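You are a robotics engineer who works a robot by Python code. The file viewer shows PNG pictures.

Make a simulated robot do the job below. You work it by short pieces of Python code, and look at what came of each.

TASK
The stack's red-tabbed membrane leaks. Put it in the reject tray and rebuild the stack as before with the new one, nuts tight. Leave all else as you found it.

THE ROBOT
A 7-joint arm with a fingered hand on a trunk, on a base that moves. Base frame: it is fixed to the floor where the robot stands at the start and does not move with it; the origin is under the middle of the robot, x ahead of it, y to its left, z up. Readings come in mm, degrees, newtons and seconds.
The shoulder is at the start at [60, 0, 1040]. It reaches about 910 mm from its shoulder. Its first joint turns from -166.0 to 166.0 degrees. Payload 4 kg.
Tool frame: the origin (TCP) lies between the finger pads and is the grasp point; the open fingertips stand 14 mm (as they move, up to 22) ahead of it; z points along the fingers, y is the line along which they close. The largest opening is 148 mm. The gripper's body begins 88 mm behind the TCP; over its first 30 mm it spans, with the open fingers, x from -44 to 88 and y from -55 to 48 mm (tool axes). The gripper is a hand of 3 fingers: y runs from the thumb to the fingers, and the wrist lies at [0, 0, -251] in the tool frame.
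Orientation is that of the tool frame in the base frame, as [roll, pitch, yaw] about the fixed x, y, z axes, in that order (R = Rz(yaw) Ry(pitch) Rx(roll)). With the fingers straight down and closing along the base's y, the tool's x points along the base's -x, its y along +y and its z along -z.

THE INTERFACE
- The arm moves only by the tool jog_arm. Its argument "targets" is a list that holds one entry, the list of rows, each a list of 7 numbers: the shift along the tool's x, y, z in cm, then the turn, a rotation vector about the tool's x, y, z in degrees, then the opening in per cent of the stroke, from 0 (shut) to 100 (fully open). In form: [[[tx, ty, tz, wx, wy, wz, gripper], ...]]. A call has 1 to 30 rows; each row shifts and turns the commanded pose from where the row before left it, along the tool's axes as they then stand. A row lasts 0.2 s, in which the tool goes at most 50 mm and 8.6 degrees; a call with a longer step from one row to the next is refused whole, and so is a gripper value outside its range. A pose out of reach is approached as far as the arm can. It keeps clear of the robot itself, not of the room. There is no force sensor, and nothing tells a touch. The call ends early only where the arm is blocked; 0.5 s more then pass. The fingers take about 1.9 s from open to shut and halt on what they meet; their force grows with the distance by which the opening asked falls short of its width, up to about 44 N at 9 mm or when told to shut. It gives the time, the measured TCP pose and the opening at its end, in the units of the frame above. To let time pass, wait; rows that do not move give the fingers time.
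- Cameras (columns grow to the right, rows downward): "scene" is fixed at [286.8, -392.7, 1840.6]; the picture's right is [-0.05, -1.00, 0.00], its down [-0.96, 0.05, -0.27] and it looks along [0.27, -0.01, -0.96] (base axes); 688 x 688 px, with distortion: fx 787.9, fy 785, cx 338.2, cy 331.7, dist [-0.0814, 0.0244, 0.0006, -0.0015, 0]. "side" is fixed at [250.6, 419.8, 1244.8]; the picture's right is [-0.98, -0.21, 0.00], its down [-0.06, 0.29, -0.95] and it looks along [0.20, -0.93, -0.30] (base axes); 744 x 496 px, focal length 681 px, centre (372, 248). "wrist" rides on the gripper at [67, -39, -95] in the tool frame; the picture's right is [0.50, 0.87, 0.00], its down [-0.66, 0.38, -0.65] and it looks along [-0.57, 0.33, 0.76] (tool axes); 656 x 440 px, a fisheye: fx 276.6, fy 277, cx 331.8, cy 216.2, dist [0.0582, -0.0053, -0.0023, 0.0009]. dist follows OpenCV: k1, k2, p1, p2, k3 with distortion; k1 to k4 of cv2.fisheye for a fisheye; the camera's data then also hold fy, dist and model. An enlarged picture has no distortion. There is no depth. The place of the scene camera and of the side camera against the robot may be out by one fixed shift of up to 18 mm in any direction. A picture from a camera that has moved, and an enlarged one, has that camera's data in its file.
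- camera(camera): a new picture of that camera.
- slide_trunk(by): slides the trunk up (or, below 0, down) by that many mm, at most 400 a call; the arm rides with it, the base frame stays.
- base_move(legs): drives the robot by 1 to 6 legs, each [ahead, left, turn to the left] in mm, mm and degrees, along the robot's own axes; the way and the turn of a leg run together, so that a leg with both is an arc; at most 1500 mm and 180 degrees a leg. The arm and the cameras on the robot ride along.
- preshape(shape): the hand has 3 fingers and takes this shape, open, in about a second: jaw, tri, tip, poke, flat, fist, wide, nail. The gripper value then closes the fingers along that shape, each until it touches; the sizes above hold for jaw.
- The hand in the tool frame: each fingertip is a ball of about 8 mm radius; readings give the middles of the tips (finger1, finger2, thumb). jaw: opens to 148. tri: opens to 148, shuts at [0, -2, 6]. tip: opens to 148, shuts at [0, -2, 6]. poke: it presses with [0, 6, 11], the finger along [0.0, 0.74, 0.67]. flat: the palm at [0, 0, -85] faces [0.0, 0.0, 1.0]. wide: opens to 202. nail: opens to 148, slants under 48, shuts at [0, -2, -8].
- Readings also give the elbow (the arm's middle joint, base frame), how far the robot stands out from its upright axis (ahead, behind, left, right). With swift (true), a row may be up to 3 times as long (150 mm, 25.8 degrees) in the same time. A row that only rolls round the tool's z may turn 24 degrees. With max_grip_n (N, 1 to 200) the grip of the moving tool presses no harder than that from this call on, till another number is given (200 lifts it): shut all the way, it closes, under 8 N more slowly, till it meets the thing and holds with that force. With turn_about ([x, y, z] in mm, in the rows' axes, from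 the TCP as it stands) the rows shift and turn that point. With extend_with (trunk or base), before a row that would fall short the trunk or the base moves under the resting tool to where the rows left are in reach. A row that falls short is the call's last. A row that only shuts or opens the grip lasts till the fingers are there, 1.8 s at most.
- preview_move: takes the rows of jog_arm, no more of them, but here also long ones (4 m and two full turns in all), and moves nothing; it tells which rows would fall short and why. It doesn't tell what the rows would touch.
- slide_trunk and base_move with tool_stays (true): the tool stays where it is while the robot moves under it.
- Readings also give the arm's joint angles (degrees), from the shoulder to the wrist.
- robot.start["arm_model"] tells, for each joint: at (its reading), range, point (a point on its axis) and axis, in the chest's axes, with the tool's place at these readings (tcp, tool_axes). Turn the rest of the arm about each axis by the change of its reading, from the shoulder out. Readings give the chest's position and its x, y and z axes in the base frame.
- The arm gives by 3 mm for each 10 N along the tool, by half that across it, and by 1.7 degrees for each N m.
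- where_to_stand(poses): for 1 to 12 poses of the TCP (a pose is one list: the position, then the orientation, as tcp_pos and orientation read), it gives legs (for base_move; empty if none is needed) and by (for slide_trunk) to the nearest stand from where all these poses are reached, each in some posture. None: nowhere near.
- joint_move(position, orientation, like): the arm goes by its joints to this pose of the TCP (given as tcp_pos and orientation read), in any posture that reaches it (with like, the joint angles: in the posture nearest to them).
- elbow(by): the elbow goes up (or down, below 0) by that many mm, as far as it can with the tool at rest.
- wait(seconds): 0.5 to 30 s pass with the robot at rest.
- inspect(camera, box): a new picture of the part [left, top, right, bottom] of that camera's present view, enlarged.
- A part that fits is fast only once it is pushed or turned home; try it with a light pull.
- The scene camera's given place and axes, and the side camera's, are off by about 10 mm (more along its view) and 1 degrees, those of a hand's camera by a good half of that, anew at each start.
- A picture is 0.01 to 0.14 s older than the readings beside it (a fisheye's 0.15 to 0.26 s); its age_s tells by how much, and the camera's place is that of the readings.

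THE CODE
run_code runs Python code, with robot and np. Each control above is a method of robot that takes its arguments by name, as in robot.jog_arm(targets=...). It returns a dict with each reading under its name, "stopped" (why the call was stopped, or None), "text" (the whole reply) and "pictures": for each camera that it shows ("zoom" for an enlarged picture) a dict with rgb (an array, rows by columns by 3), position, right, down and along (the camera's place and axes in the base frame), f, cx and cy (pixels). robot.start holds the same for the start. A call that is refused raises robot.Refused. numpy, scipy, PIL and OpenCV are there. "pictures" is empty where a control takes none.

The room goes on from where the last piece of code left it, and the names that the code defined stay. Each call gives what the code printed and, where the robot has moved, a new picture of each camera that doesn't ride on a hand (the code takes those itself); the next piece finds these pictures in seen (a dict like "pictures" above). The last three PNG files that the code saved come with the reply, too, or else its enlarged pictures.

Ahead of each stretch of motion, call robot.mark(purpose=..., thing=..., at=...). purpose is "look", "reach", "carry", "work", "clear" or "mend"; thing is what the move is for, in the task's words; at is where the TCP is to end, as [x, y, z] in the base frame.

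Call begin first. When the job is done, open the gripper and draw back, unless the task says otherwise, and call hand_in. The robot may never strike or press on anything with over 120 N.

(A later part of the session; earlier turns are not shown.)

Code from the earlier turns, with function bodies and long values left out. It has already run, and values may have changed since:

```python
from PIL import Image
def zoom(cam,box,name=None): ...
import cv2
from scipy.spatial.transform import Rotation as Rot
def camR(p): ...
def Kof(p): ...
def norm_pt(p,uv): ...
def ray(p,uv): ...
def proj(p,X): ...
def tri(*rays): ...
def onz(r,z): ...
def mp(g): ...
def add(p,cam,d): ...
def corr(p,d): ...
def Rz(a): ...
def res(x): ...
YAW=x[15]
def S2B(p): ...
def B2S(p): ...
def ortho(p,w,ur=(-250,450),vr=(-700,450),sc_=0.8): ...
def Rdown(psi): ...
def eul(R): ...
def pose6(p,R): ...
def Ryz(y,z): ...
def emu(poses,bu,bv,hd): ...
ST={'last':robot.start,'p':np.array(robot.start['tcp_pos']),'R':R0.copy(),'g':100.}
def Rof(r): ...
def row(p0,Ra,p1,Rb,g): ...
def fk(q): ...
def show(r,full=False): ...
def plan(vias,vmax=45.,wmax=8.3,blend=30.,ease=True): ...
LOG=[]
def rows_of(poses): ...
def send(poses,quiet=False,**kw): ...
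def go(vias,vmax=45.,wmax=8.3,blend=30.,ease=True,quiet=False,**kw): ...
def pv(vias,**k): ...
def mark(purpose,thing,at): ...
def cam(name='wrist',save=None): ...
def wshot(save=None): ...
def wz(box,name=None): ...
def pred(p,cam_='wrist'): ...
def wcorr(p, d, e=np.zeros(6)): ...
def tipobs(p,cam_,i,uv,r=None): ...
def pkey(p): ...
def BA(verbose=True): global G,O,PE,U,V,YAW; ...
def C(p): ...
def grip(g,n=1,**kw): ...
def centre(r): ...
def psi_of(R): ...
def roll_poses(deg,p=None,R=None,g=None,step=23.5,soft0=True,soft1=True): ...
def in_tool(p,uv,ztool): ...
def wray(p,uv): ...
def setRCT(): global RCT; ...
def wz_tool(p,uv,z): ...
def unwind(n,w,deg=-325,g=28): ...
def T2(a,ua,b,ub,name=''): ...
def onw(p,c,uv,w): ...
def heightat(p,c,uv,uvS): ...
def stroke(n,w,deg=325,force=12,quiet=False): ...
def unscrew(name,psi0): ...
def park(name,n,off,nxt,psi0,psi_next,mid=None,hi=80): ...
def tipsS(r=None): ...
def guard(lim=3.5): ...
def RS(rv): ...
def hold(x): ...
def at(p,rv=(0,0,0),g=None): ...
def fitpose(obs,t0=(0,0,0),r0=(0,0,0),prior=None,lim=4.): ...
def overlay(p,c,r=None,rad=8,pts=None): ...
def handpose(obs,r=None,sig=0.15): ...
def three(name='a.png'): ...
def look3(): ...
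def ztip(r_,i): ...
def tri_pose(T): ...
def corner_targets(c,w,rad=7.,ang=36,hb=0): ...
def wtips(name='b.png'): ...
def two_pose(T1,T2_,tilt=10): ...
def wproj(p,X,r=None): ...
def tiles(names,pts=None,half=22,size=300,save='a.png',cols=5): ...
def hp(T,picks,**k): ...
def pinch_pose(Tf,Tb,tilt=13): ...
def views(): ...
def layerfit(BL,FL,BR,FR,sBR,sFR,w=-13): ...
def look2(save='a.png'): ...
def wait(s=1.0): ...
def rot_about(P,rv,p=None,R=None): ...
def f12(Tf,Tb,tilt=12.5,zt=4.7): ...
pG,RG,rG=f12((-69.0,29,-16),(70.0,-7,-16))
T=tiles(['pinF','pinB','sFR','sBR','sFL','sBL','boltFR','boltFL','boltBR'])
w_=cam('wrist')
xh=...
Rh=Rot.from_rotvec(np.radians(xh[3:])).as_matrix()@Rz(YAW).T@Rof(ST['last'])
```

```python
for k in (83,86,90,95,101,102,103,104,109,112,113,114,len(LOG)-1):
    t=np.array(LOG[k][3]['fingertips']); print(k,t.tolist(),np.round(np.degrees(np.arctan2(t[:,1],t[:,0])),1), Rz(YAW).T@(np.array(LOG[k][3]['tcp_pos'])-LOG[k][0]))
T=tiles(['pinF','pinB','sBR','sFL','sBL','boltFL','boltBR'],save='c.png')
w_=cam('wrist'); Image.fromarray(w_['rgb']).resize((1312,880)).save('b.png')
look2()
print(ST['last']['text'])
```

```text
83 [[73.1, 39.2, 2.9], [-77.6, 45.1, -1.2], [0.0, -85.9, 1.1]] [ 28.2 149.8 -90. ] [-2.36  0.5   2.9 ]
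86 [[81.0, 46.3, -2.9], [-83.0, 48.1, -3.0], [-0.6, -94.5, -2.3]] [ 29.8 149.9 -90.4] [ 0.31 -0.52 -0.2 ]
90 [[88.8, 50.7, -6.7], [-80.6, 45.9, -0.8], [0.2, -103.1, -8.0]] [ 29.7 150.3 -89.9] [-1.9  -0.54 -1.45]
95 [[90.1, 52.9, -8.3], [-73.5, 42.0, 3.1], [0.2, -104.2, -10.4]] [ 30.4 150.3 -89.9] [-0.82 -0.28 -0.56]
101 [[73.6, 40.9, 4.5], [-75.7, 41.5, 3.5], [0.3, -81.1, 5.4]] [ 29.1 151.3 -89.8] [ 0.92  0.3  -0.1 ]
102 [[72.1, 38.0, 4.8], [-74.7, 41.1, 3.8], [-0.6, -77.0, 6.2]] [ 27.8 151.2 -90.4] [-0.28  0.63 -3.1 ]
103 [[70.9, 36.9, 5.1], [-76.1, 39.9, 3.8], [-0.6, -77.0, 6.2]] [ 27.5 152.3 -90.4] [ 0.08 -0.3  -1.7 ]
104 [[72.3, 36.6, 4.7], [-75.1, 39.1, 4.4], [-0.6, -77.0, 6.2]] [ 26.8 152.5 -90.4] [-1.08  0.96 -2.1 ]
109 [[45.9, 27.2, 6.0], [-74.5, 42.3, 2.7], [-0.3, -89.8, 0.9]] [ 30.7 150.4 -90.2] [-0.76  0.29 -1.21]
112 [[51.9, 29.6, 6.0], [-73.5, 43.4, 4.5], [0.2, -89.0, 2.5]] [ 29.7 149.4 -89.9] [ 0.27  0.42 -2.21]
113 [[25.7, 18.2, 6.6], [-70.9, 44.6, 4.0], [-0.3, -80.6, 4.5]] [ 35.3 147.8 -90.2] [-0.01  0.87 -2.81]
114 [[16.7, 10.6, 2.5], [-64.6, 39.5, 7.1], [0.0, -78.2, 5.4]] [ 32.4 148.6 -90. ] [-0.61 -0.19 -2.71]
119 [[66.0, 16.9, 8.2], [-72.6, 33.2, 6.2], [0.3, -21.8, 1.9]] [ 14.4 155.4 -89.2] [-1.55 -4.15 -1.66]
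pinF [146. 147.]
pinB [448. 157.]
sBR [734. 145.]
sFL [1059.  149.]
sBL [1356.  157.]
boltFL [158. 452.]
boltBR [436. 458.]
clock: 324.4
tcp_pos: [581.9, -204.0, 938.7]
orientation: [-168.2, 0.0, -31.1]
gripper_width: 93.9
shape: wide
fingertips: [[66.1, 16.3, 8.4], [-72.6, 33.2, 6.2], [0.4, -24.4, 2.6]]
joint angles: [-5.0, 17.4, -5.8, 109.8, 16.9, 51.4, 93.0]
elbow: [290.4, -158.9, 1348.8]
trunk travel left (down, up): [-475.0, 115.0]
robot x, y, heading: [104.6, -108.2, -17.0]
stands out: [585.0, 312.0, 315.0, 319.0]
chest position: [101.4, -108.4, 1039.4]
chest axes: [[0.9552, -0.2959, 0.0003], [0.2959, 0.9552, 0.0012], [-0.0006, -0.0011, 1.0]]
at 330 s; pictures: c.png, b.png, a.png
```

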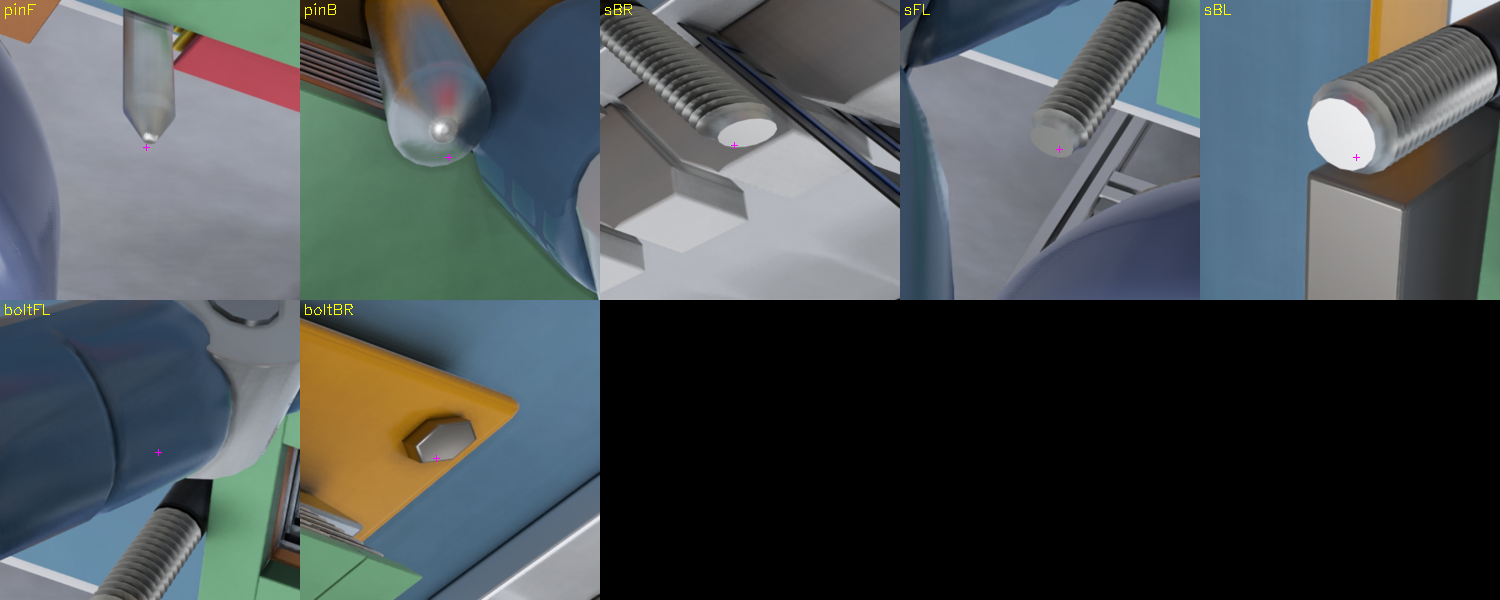

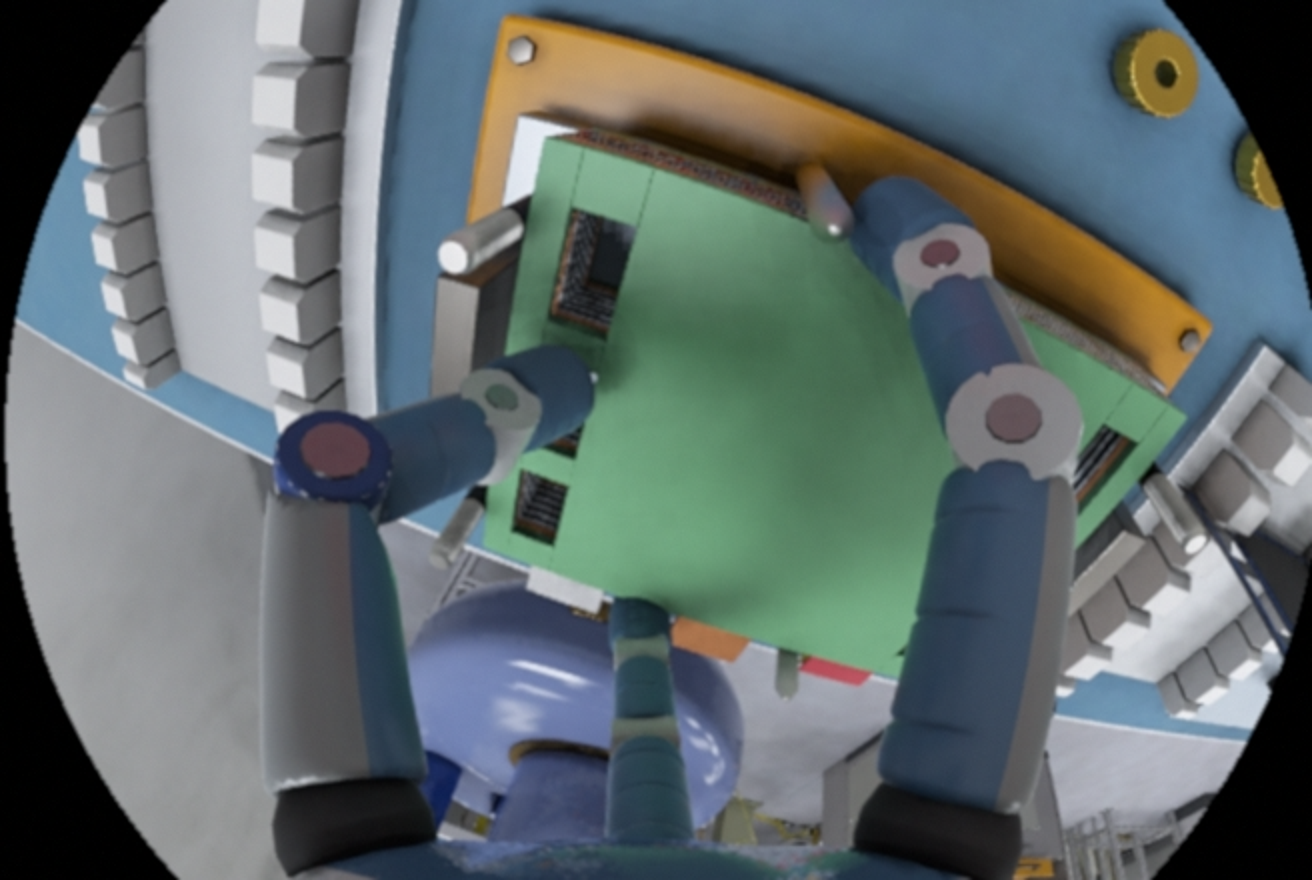

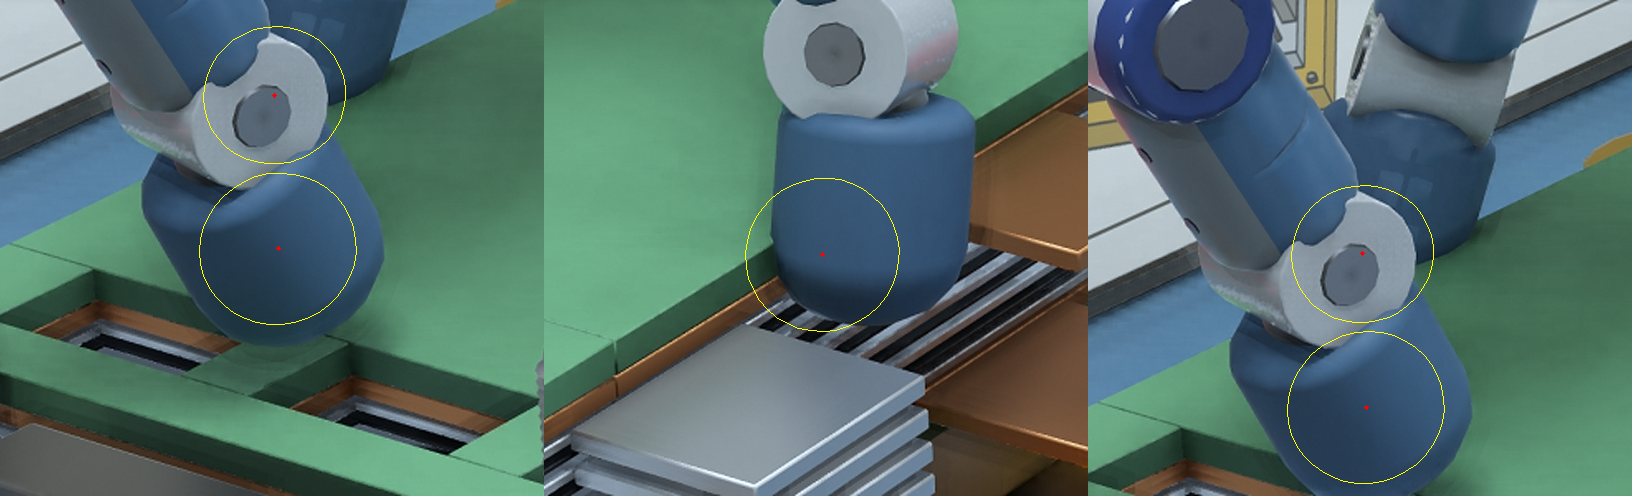

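```python
xh=hp(T,{'pinF':(150,139),'pinB':(442,131),'sBR':(747,133),'sFL':(1052,141),'sBL':(1342,134),'boltBR':(447,441)})
Rh=Rot.from_rotvec(np.radians(xh[3:])).as_matrix()@Rz(YAW).T@Rof(ST['last'])
print([xh[:3]+Rh@np.array(t) for t in ST['last']['fingertips']])
x=layerfit((42,243),(602,413),(118,127),(627,243),(572,113),(425,647))
print(robot.start['text'][:3000])
```

```text
hand S [ 9.21 43.19 -2.72] rot [ 0.01  0.08 -0.3 ] minus cmd [-3.38 -4.8  -1.88] res px [-1.93  1.09  1.84 -2.37 -0.79  0.06  0.74 -0.77 -0.64  1.65 -0.58  1.8 ]
[array([ 69.75,  13.12, -14.37]), array([-68.87,  30.8 , -15.48]), array([15.61, 66.76, -0.28])]
pose [  0.61   0.57 -13.07  -0.02  -0.11   0.21] rms px 0.7589980767608856
clock: 0.0
tcp_pos: [176.7, -272.4, 1091.3]
orientation: [-180.0, 0.0, -179.9]
gripper_width: 147.8
shape: jaw
fingertips: [[71.3, 41.1, 5.9], [-70.8, 40.8, 6.1], [0.1, -81.9, 5.9]]
joint angles: [-6.6, -24.2, -54.6, 113.7, -19.8, 81.5, -132.5]
elbow: [-54.9, -44.1, 1355.8]
trunk travel left (down, up): [-475.0, 115.0]
robot x, y, heading: [0.4, 1.6, -0.1]
stands out: [261.0, 285.0, 306.0, 362.0]
chest position: [-0.4, -1.2, 1039.6]
chest axes: [[1.0, 0.0, 0.0001], [0.0, 1.0, 0.0], [-0.0001, 0.0, 1.0]]
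at 330 s; pictures: none, as the robot has not moved
```

```python
def f12y(Tf,Tb,ym,tilt=12.5,zt=7.3):
    Tf=np.array(Tf,float);Tb=np.array(Tb,float); x=Tb-Tf; L=np.linalg.norm(x); x/=L
    y0=np.cross([0,0,-1.],x); y0/=np.linalg.norm(y0); z0=np.cross(x,y0); a=np.radians(tilt)
    y=y0*np.cos(a)+z0*np.sin(a); z=np.cross(x,y); R=np.c_[x,y,z]
    return (Tf+Tb)/2-ym*y-zt*z, Rz(YAW)@R
def tipinfo(r=None):
    r=r or ST['last']; t=np.array(r['fingertips'])
    print('tool',t.tolist(),'lat',round(0.5*t[0,0]-0.866*t[0,1],1),round(-0.5*t[1,0]-0.866*t[1,1],1),'rad',round(0.866*t[0,0]+0.5*t[0,1],1),round(-0.866*t[1,0]+0.5*t[1,1],1))
Tf=(-69.3,30.3,-15.2);Tb=(69.3,12.6,-14.7)
pG2,RG2=f12y(Tf,Tb,25.)
print(pG2,eul(RG2))
mark('work','green insulator and copper plate',C(pG2))
go([(C(pG2),RG2,None)],vmax=3,wmax=2.5,max_grip_n=18)
tipinfo()
grip(32)
wait(1.0); tipinfo()
T=tiles(['pinF','pinB','sBR','sFL','sBL','boltFL','boltBR'],save='d.png')
K1b,K2b,K3b=views()
Image.fromarray(np.hstack([K1b['rgb'][:496],K2b['rgb']])).save('a.png'); Image.open('d.png').save('b.png')
```

```text
[ 2.85 44.1  -2.41] [-167.5, -0.20502873172357142, -24.42000014673991]
t 331.8 tcp [576.4, -202.1, 939.5] S [ 5.2  44.44 -1.7 ] ori [-167.9, -0.5, -24.6] w 126.0 stopped None
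   tips [[69.7, 24.3, 7.0], [-70.9, 30.1, 6.6], [0.4, -46.6, 7.2]] q [-3.7, 16.9, -4.7, 110.3, 16.9, 52.3, 86.2]
   err S [ 0.16  1.54 -0.89] ang [-0.43 -0.24 -0.18]
tool [[69.7, 24.3, 7.0], [-70.9, 30.1, 6.6], [0.4, -46.6, 7.2]] lat 13.8 9.4 rad 72.5 76.4
t 337.1 tcp [576.2, -202.3, 939.5] S [ 5.07 44.19 -1.7 ] ori [-167.9, -0.5, -24.5] w 128.0 stopped None
   tips [[70.6, 26.3, 7.2], [-70.0, 28.5, 6.8], [-0.4, -47.3, 7.7]] q [-3.6, 16.9, -4.7, 110.3, 16.9, 52.3, 86.1]
   err S [ 0.03  1.29 -0.89] ang [-0.43 -0.24 -0.08]
t 338.1 tcp [576.2, -202.3, 939.6] S [ 5.07 44.19 -1.6 ] ori [-167.9, -0.5, -24.5] w 128.0 stopped None
   tips [[70.6, 26.3, 7.2], [-70.0, 28.5, 6.8], [-0.4, -47.3, 7.7]] q [-3.6, 16.9, -4.7, 110.3, 16.9, 52.3, 86.1]
[[ 72.1   11.13 -13.54]
 [-67.63  26.92 -14.84]
 [ 10.78  91.71   0.78]]
tool [[70.6, 26.3, 7.2], [-70.0, 28.5, 6.8], [-0.4, -47.3, 7.7]] lat 12.5 10.3 rad 74.3 74.9
pinF [150. 147.]
pinB [445. 157.]
sBR [737. 144.]
sFL [1057.  148.]
sBL [1358.  159.]
boltFL [154. 451.]
boltBR [435. 457.]
at 341 s; pictures: scene, side, c.png, a.png, b.png
```

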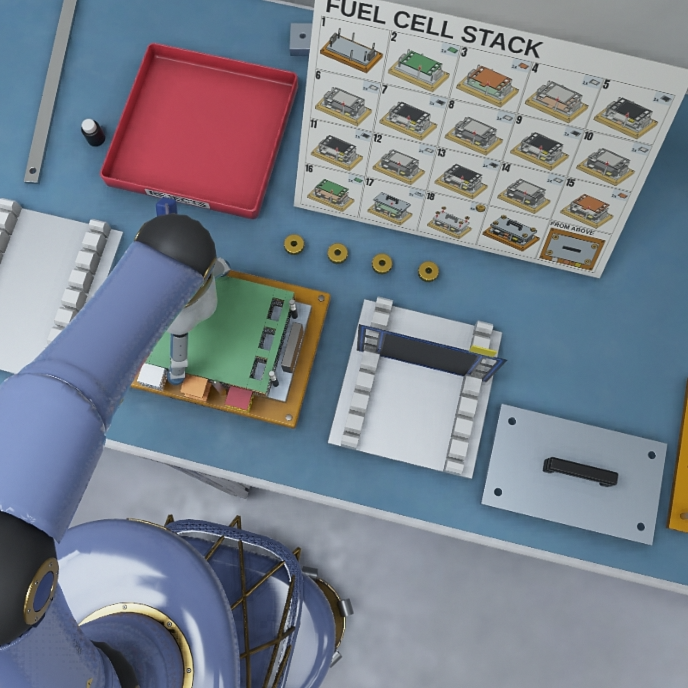

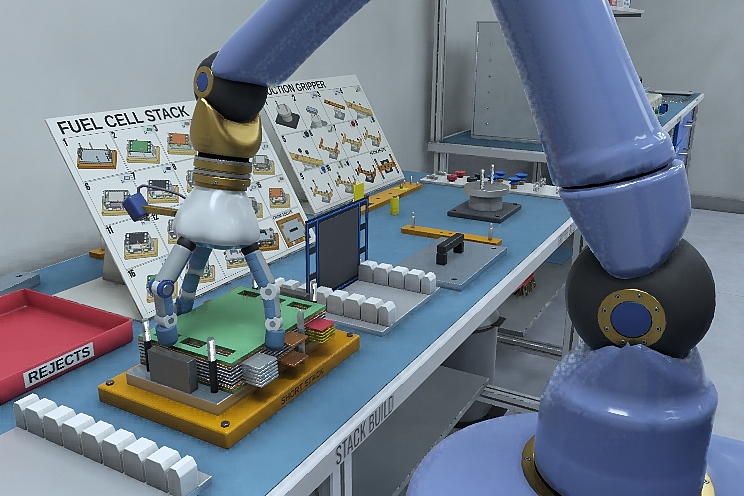

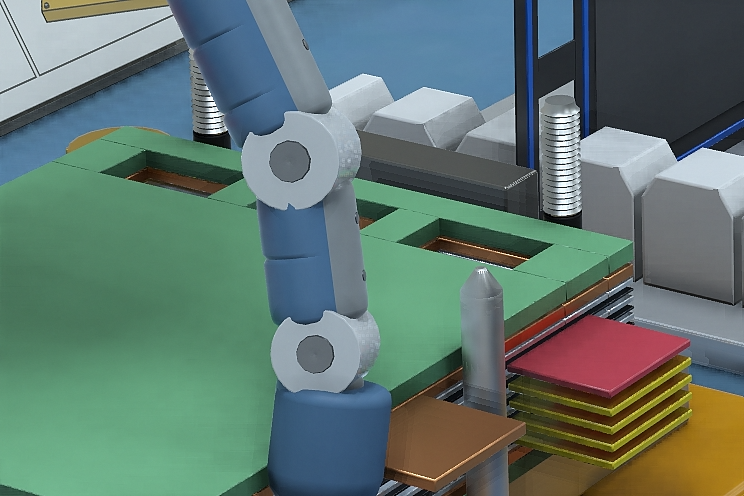

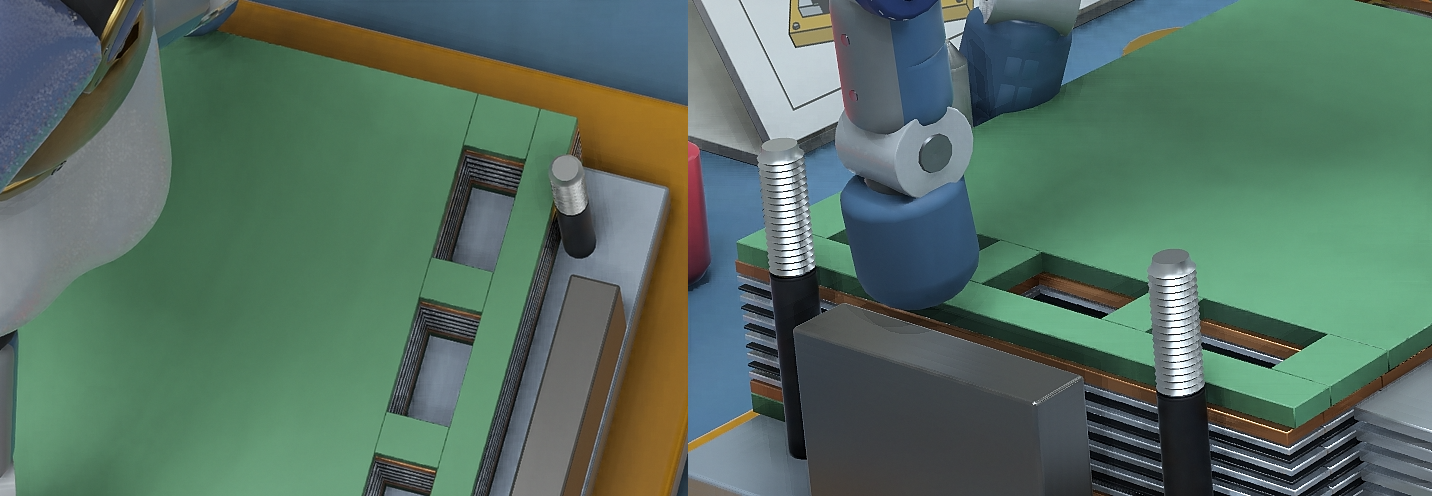

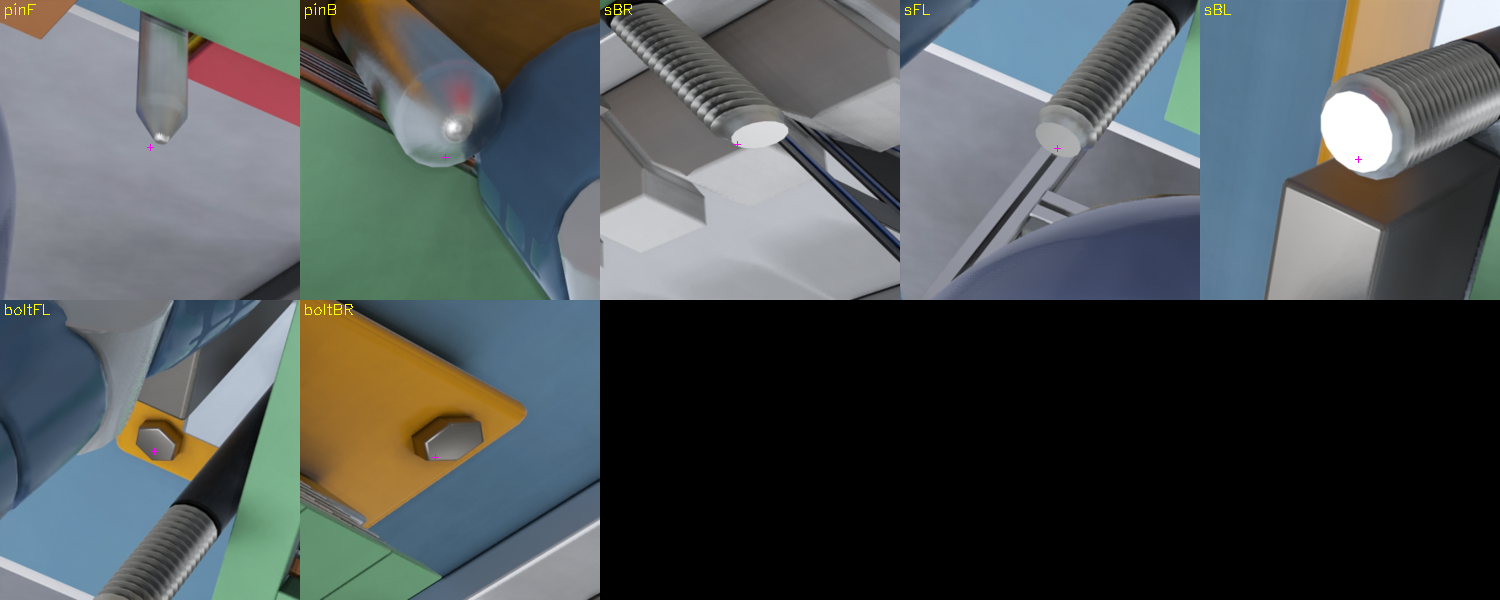

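```python
xh=hp(T,{'pinF':(162,139),'pinB':(455,130),'sBR':(759,134),'sFL':(1057,140),'sBL':(1357,131),'boltFL':(155,444),'boltBR':(454,441)})
Rh=Rot.from_rotvec(np.radians(xh[3:])).as_matrix()@Rz(YAW).T@Rof(ST['last'])
print([xh[:3]+Rh@np.array(t) for t in ST['last']['fingertips']])
x=layerfit((48,241),(606,409),(121,126),(633,241),(578,117),None)
look2()
```

```text
hand S [ 2.86 43.92 -1.77] rot [ 0.    0.1  -0.29] minus cmd [-2.19  1.03 -0.96] res px [-3.03  1.8   2.78 -3.19 -1.27  0.15  1.17 -1.07 -1.3   2.1   1.27  0.57 -1.3   1.54]
[array([ 69.69,  10.53, -13.83]), array([-69.95,  27.02, -14.88]), array([ 8.81, 91.42,  0.6 ])]
pose [  0.54  -0.67 -13.1    0.01   0.07   0.12] rms px 1.1898481203785907
at 343 s; pictures: a.png
```

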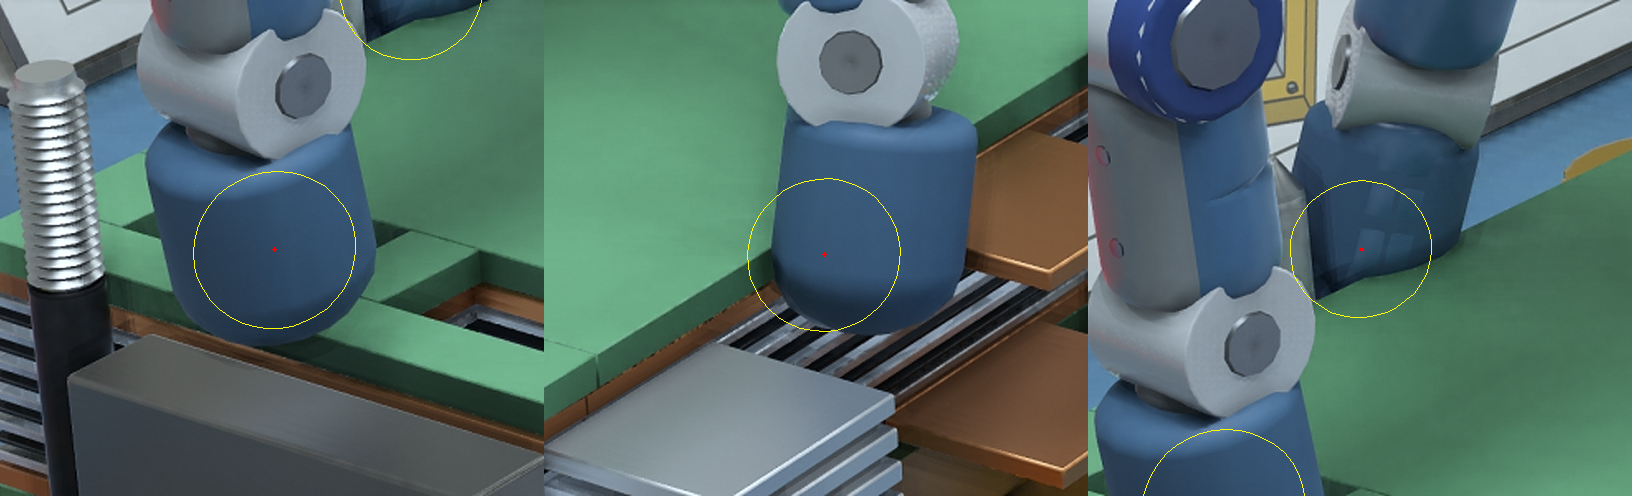

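```python
BIAS=np.array([-2.2,1.1,-1.2])
def dS(d): return Rz(YAW)@np.array(d,float)
go([(ST['p']+dS((-0.9,-2.7,0)),None,32)],vmax=1.2,max_grip_n=34)
wait(1.0); tipinfo()
def two():
    global K1b,K2b,K3b
    K1b,K2b,K3b=views()
two()
```

```text
t 346.3 tcp [573.6, -205.8, 937.9] S [ 3.62 40.08 -3.3 ] ori [-168.0, -0.4, -24.5] w 95.3 stopped None
   tips [[69.9, 19.1, 7.2], [-69.0, 23.2, 8.3], [-0.6, -29.2, 5.4]] q [-3.3, 16.9, -4.9, 110.4, 16.9, 52.4, 85.7]
   err S [-0.53 -0.12 -2.49] ang [-0.52 -0.13 -0.08]
t 347.4 tcp [573.8, -206.6, 940.0] S [ 4.05 39.37 -1.2 ] ori [-168.1, -0.6, -24.4] w 94.7 stopped None
   tips [[69.3, 18.3, 6.7], [-69.0, 23.2, 8.3], [-0.6, -29.2, 5.4]] q [-3.4, 16.7, -4.9, 110.4, 16.8, 52.3, 85.7]
[[ 70.81  14.21 -10.81]
 [-66.91  27.25 -14.83]
 [  7.19  68.9   -0.47]]
tool [[69.3, 18.3, 6.7], [-69.0, 23.2, 8.3], [-0.6, -29.2, 5.4]] lat 18.8 14.4 rad 69.2 71.4
at 349 s; pictures: scene, side, a.png, b.png, c.png
```

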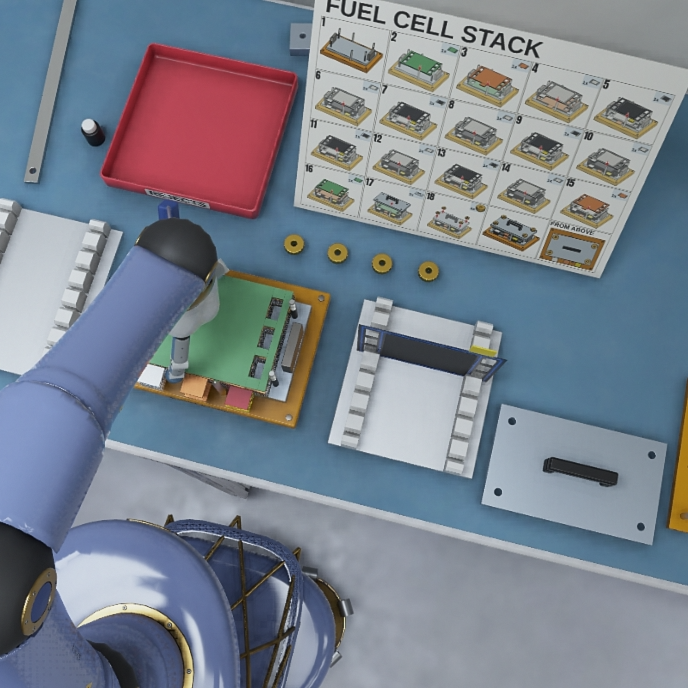

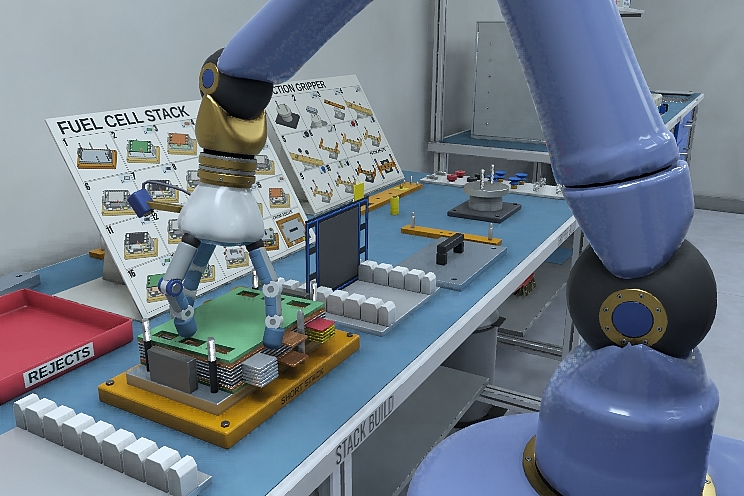

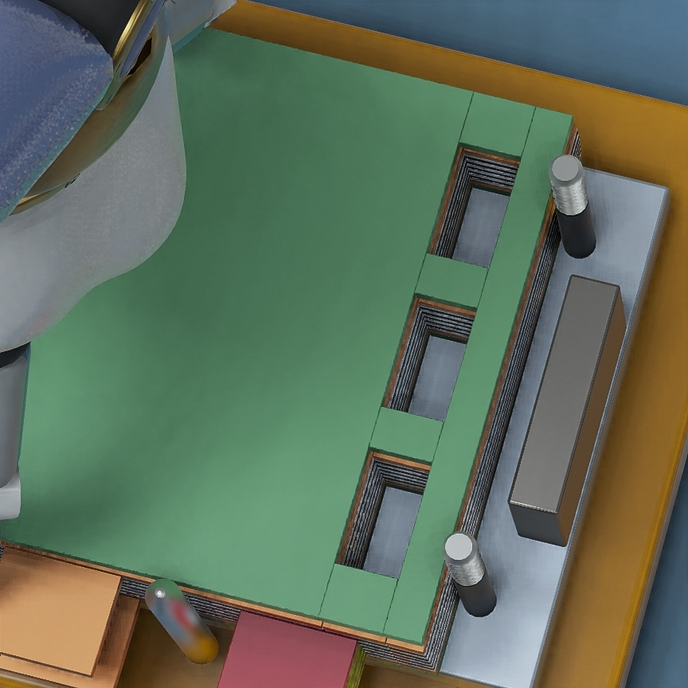

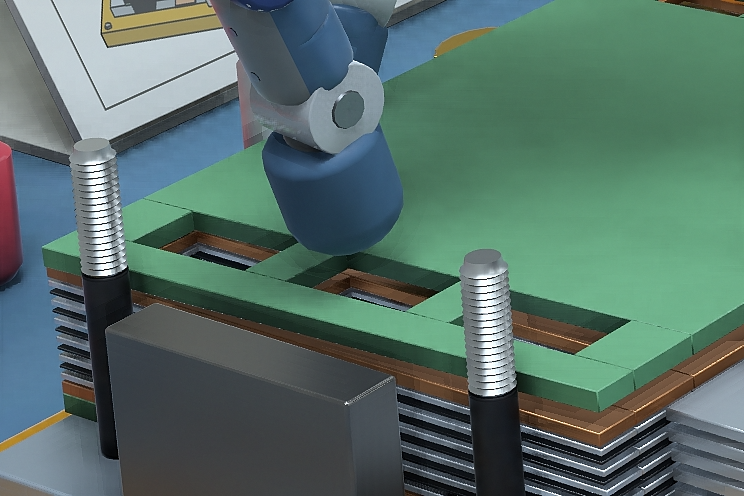

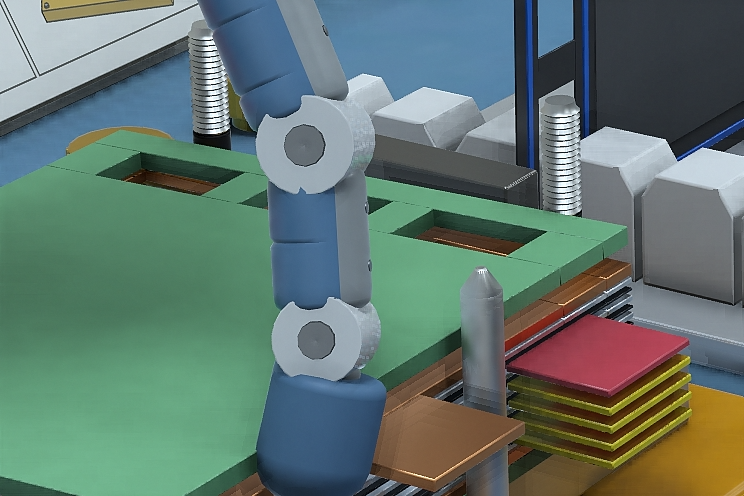

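```python
x=layerfit((42,245),(598,391),(118,130),(627,227),(572,115),(421,642))
T=tiles(['pinF','pinB','sBR','sFL','sBL','boltFL','boltBR'],save='c.png')
t=tipsS(); base=cam('wrist'); ims=[]
for i in (0,1):
    uv=wproj(base,t[i]); h=55 if i==0 else 40
    p=wz([int(uv[0]-h),int(uv[1]-h),int(uv[0]+h),int(uv[1]+h)]); ims.append(cv2.resize(overlay(p,'wrist'),(700,700)))
Image.fromarray(np.hstack(ims)).save('b.png')
look2()
```

```text
pose [  0.65   0.77 -11.4    0.1    1.86   0.1 ] rms px 0.566238872413022
pinF [147. 145.]
pinB [444. 160.]
sBR [740. 145.]
sFL [1055.  147.]
sBL [1358.  161.]
boltFL [158. 453.]
boltBR [438. 458.]
at 354 s; pictures: c.png, b.png, a.png
```

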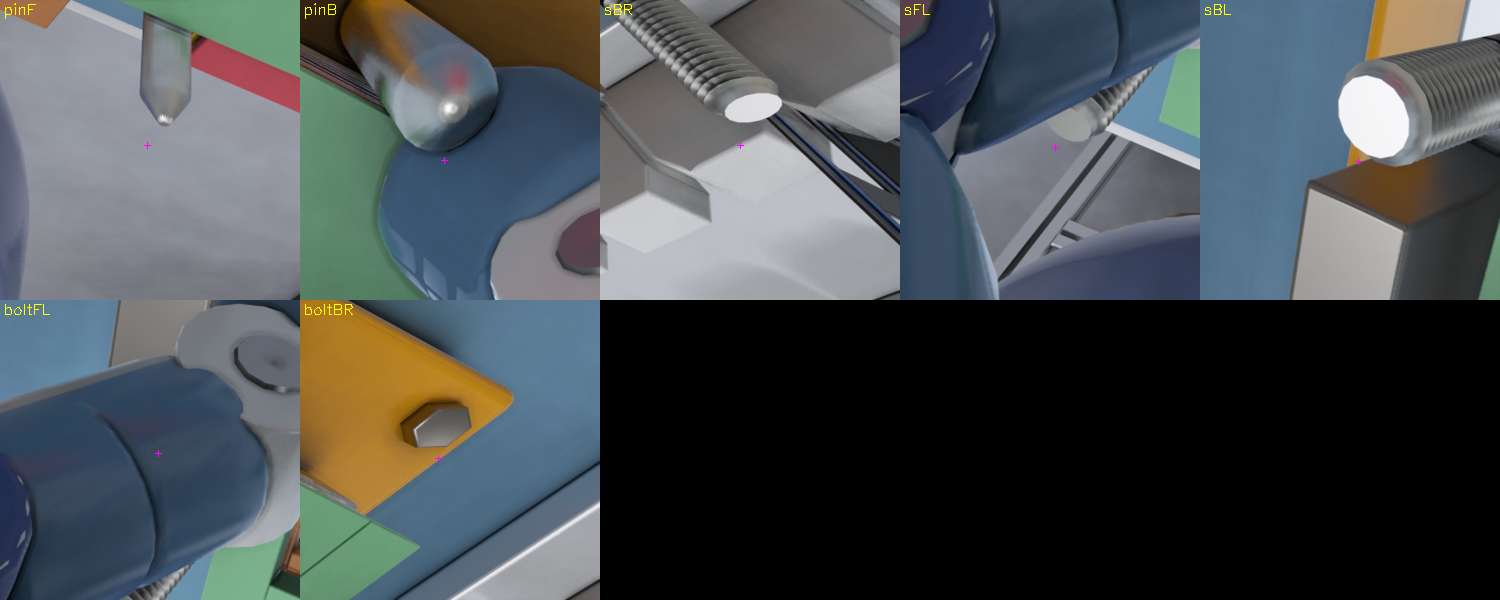

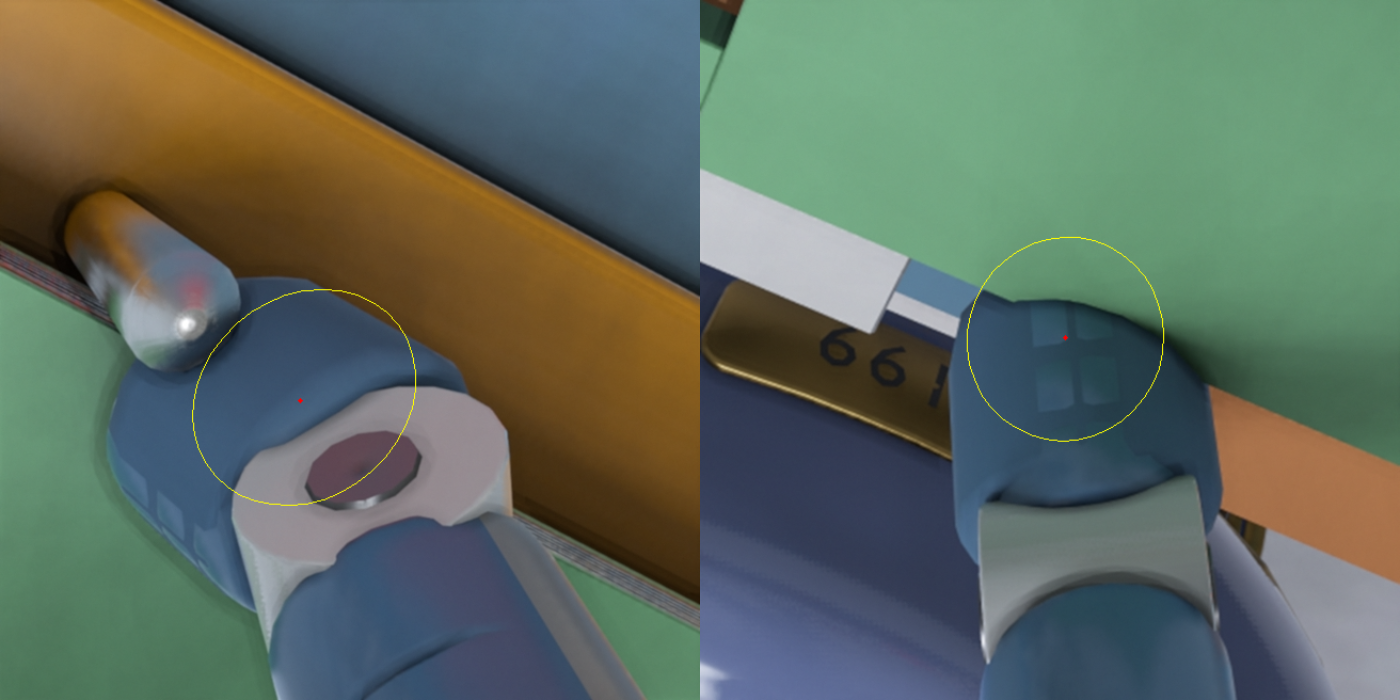

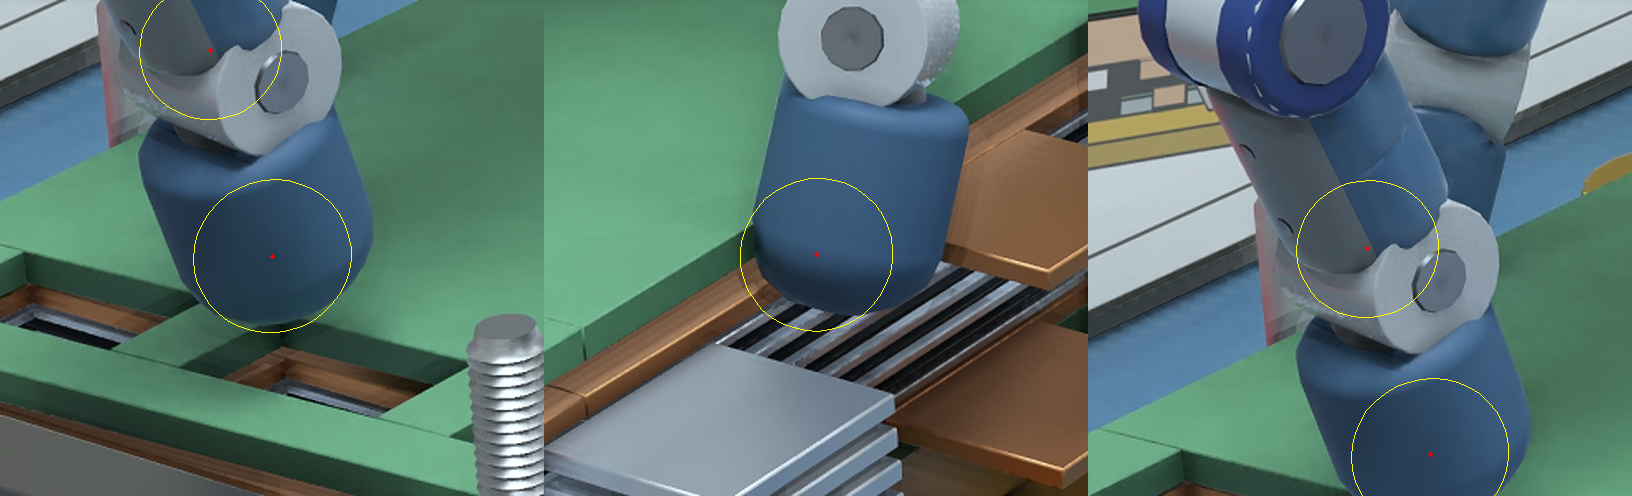

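```python
pG,RG,rG=f12((-70.4,27.5,-15.2),(70.6,5.5,-15.2),tilt=11,zt=4.5)
print(pG,eul(RG),rG)
mark('mend','green insulator plate',C(pG))
grip(85)
print(tipsS())
go([(C(pG),RG,85)],vmax=8)
print(tipsS()); tipinfo()
T=tiles(['pinF','pinB','sBR','sFL','sBL','boltFL','boltBR'],save='d.png')
two()
Image.fromarray(np.hstack([K1b['rgb'][:496],K2b['rgb']])).save('a.png'); Image.open('d.png').save('b.png')
```

```text
[ 6.2  55.61 -2.92] [-168.99999999999997, -1.2722218725854067e-14, -26.01066169346147] 82.39134258727269
t 355.9 tcp [574.6, -205.5, 938.6] S [ 4.49 40.66 -2.6 ] ori [-167.9, -0.1, -24.6] w 172.5 stopped None
   tips [[82.1, 46.4, -0.9], [-82.1, 47.8, -2.6], [0.3, -92.6, -1.2]] q [-3.3, 17.1, -4.8, 110.1, 17.0, 52.7, 85.8]
   err S [ 0.34  0.46 -1.79] ang [-0.38  0.16 -0.18]
[[ 79.99 -15.17 -11.31]
 [-83.04   4.43 -10.22]
 [ 16.47 130.15  17.98]]
t 356.7 tcp [582.3, -193.5, 937.2] S [ 8.31 54.4  -4.  ] ori [-169.3, -0.1, -26.1] w 172.2 stopped None
   tips [[82.1, 46.4, -0.9], [-80.1, 47.0, -1.6], [0.3, -92.6, -1.2]] q [-6.1, 17.8, -4.9, 109.3, 15.3, 52.0, 91.0]
   err S [-0.09 -0.11 -2.28] ang [-0.31 -0.05 -0.09]
[[ 82.29  -3.59 -11.59]
 [-78.04  20.96 -11.3 ]
 [ 22.71 144.02  14.37]]
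tool [[82.1, 46.4, -0.9], [-80.1, 47.0, -1.6], [0.3, -92.6, -1.2]] lat 0.9 -0.7 rad 94.3 92.9
pinF [148. 144.]
pinB [444. 159.]
sBR [736. 142.]
sFL [1058.  146.]
sBL [1358.  154.]
boltFL [158. 449.]
boltBR [434. 460.]
at 357 s; pictures: scene, side, c.png, a.png, b.png
```

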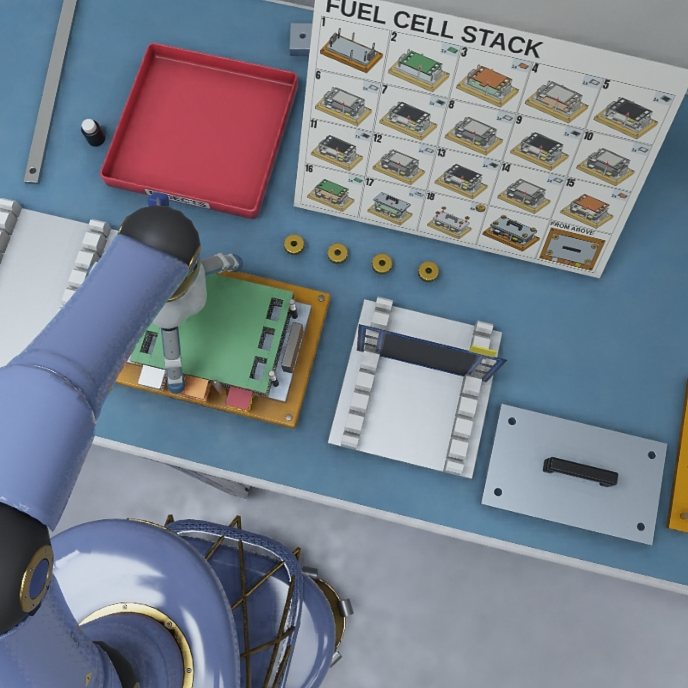

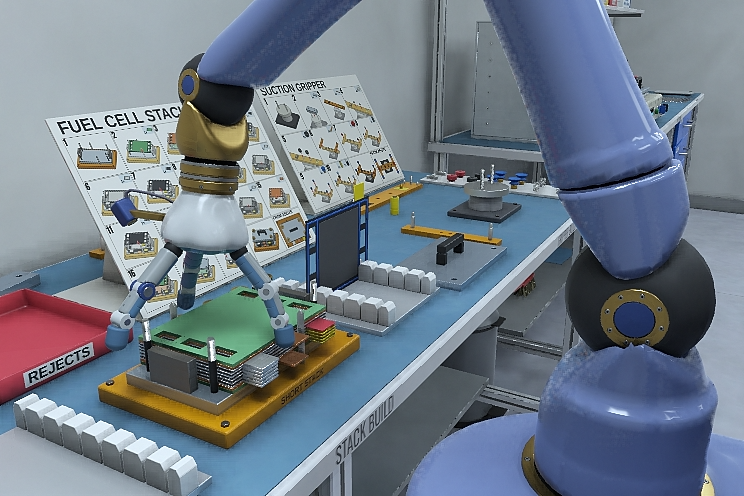

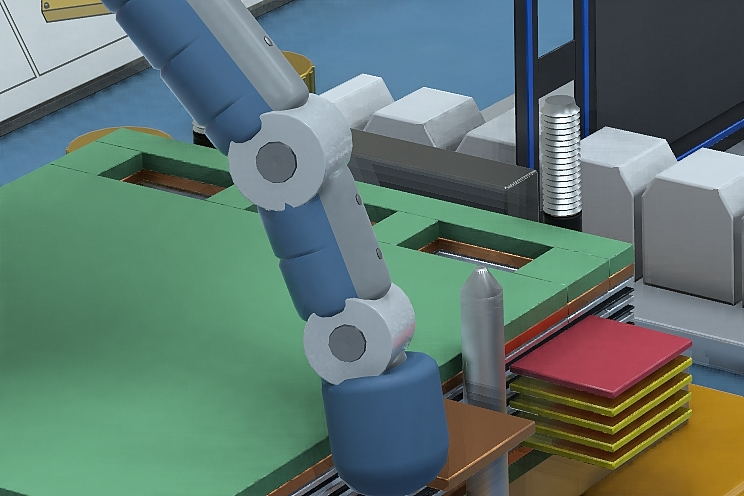

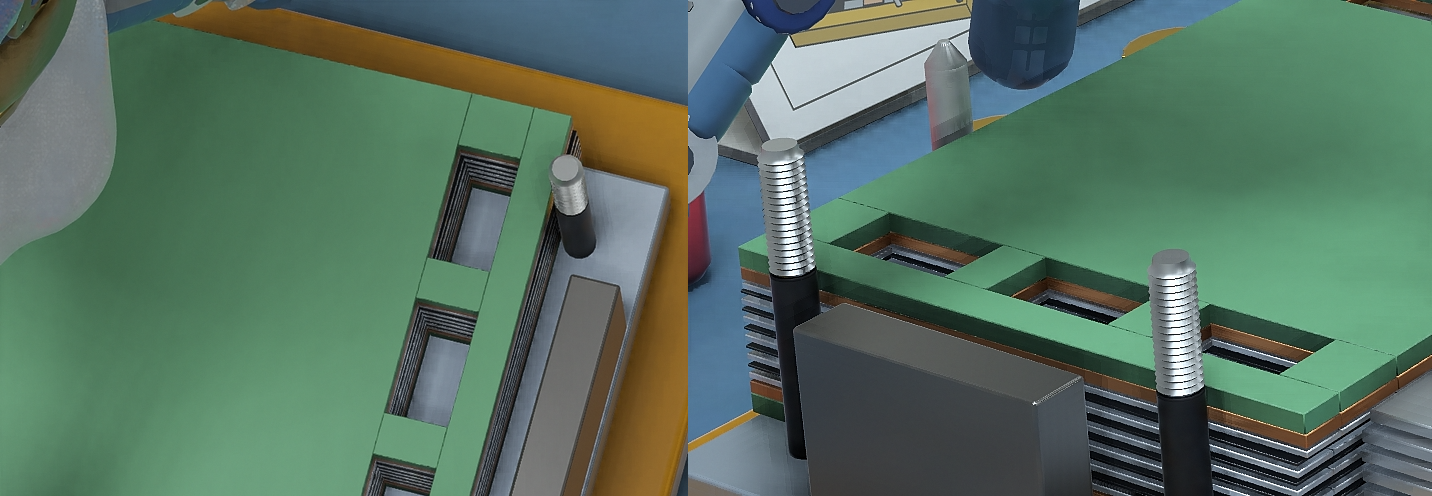

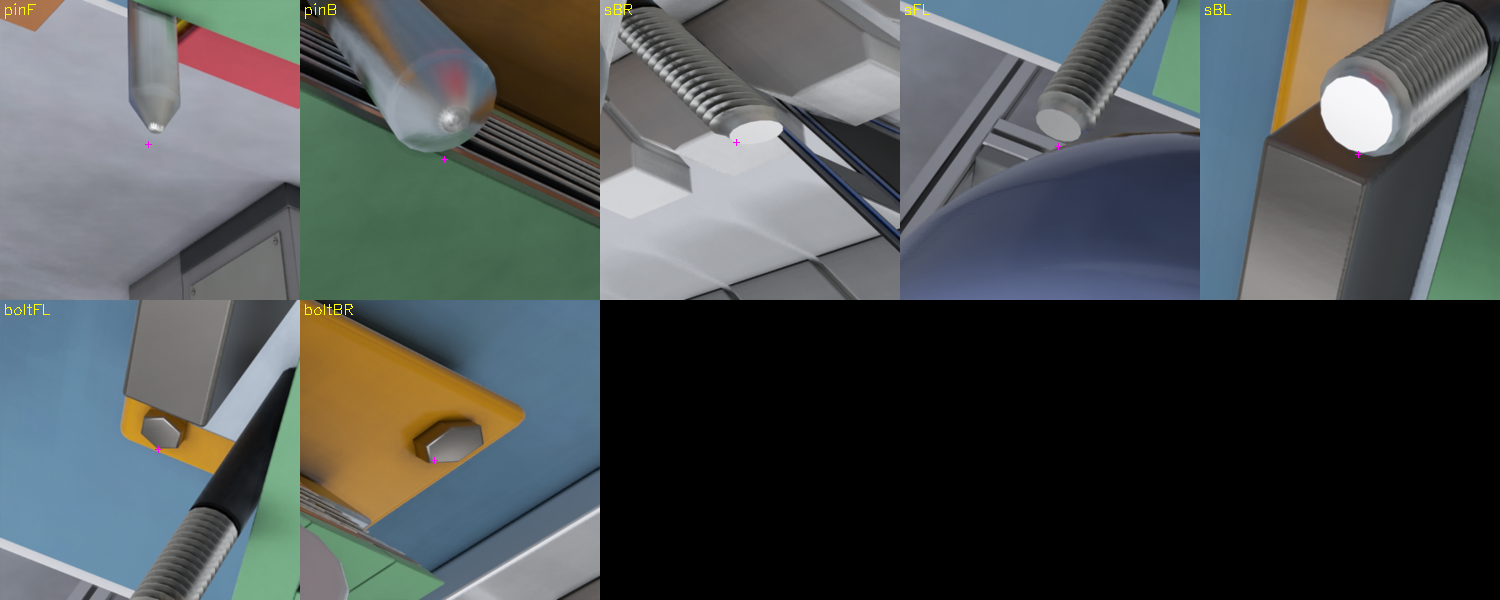

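```python
def hfit(picks):
    xh=hp(T,picks)
    Rh=Rot.from_rotvec(np.radians(xh[3:])).as_matrix()@Rz(YAW).T@Rof(ST['last'])
    print(np.array([xh[:3]+Rh@np.array(t) for t in ST['last']['fingertips']])); return xh
xh=hfit({'pinF':(156,129),'pinB':(451,120),'sBR':(756,132),'sFL':(1058,126),'sBL':(1356,115),'boltFL':(160,433),'boltBR':(455,443)})
x=layerfit((50,246),(615,417),(120,128),(633,245),(573,115),None)
```

```text
hand S [ 5.51 53.5  -3.39] rot [ 0.26  0.23 -0.2 ] minus cmd [-2.89 -1.01 -1.67] res px [-1.59  1.56  3.08 -1.93 -1.35 -1.43  0.43 -0.26 -1.54  1.16  0.94  1.35 -1.89  1.08]
[[ 79.27  -4.71 -11.53]
 [-80.98  20.38 -10.49]
 [ 20.29 142.98  15.33]]
pose [ -0.32  -0.22 -13.64  -0.05  -0.34   0.65] rms px 0.5851454852883714
at 357 s; pictures: none, as the robot has not moved
```

```python
mark('work','green insulator plate',ST['p'])
p_=ST['p']+dS((0.6,2.0,0.3))
send([(p_,ST['R'],85),(p_,ST['R'],26)],max_grip_n=10)
tipinfo()
wait(2.0); tipinfo()
T=tiles(['pinF','pinB','sBR','sFL','sBL','boltFL','boltBR'],save='d.png')
def three_():
    two(); Image.fromarray(np.hstack([K1b['rgb'][:496],K2b['rgb']])).save('a.png'); Image.open('d.png').save('b.png')
three_()
```

```text
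t 362.0 tcp [582.2, -192.5, 938.7] S [ 7.92 55.32 -2.5 ] ori [-169.5, -0.2, -26.1] w 139.0 stopped None
   tips [[68.0, 36.1, 7.3], [-73.7, 41.2, 4.1], [0.2, -57.7, 8.5]] q [-6.3, 17.7, -4.9, 109.0, 15.0, 52.3, 91.3]
   err S [-1.08 -1.18 -1.08] ang [-0.52 -0.12 -0.09]
tool [[68.0, 36.1, 7.3], [-73.7, 41.2, 4.1], [0.2, -57.7, 8.5]] lat 2.7 1.2 rad 76.9 84.4
t 364.1 tcp [582.2, -192.5, 938.7] S [ 7.92 55.32 -2.5 ] ori [-169.5, -0.2, -26.1] w 139.0 stopped None
   tips [[68.0, 36.1, 7.3], [-73.7, 41.2, 4.1], [0.2, -57.7, 8.5]] q [-6.3, 17.7, -4.9, 109.0, 15.0, 52.3, 91.3]
[[ 69.82  10.98 -16.02]
 [-71.03  27.52 -14.3 ]
 [ 17.18 112.87  -0.35]]
tool [[68.0, 36.1, 7.3], [-73.7, 41.2, 4.1], [0.2, -57.7, 8.5]] lat 2.7 1.2 rad 76.9 84.4
pinF [146. 143.]
pinB [447. 157.]
sBR [734. 143.]
sFL [1056.  149.]
sBL [1355.  157.]
boltFL [155. 450.]
boltBR [435. 458.]
at 367 s; pictures: scene, side, c.png, a.png, b.png
```

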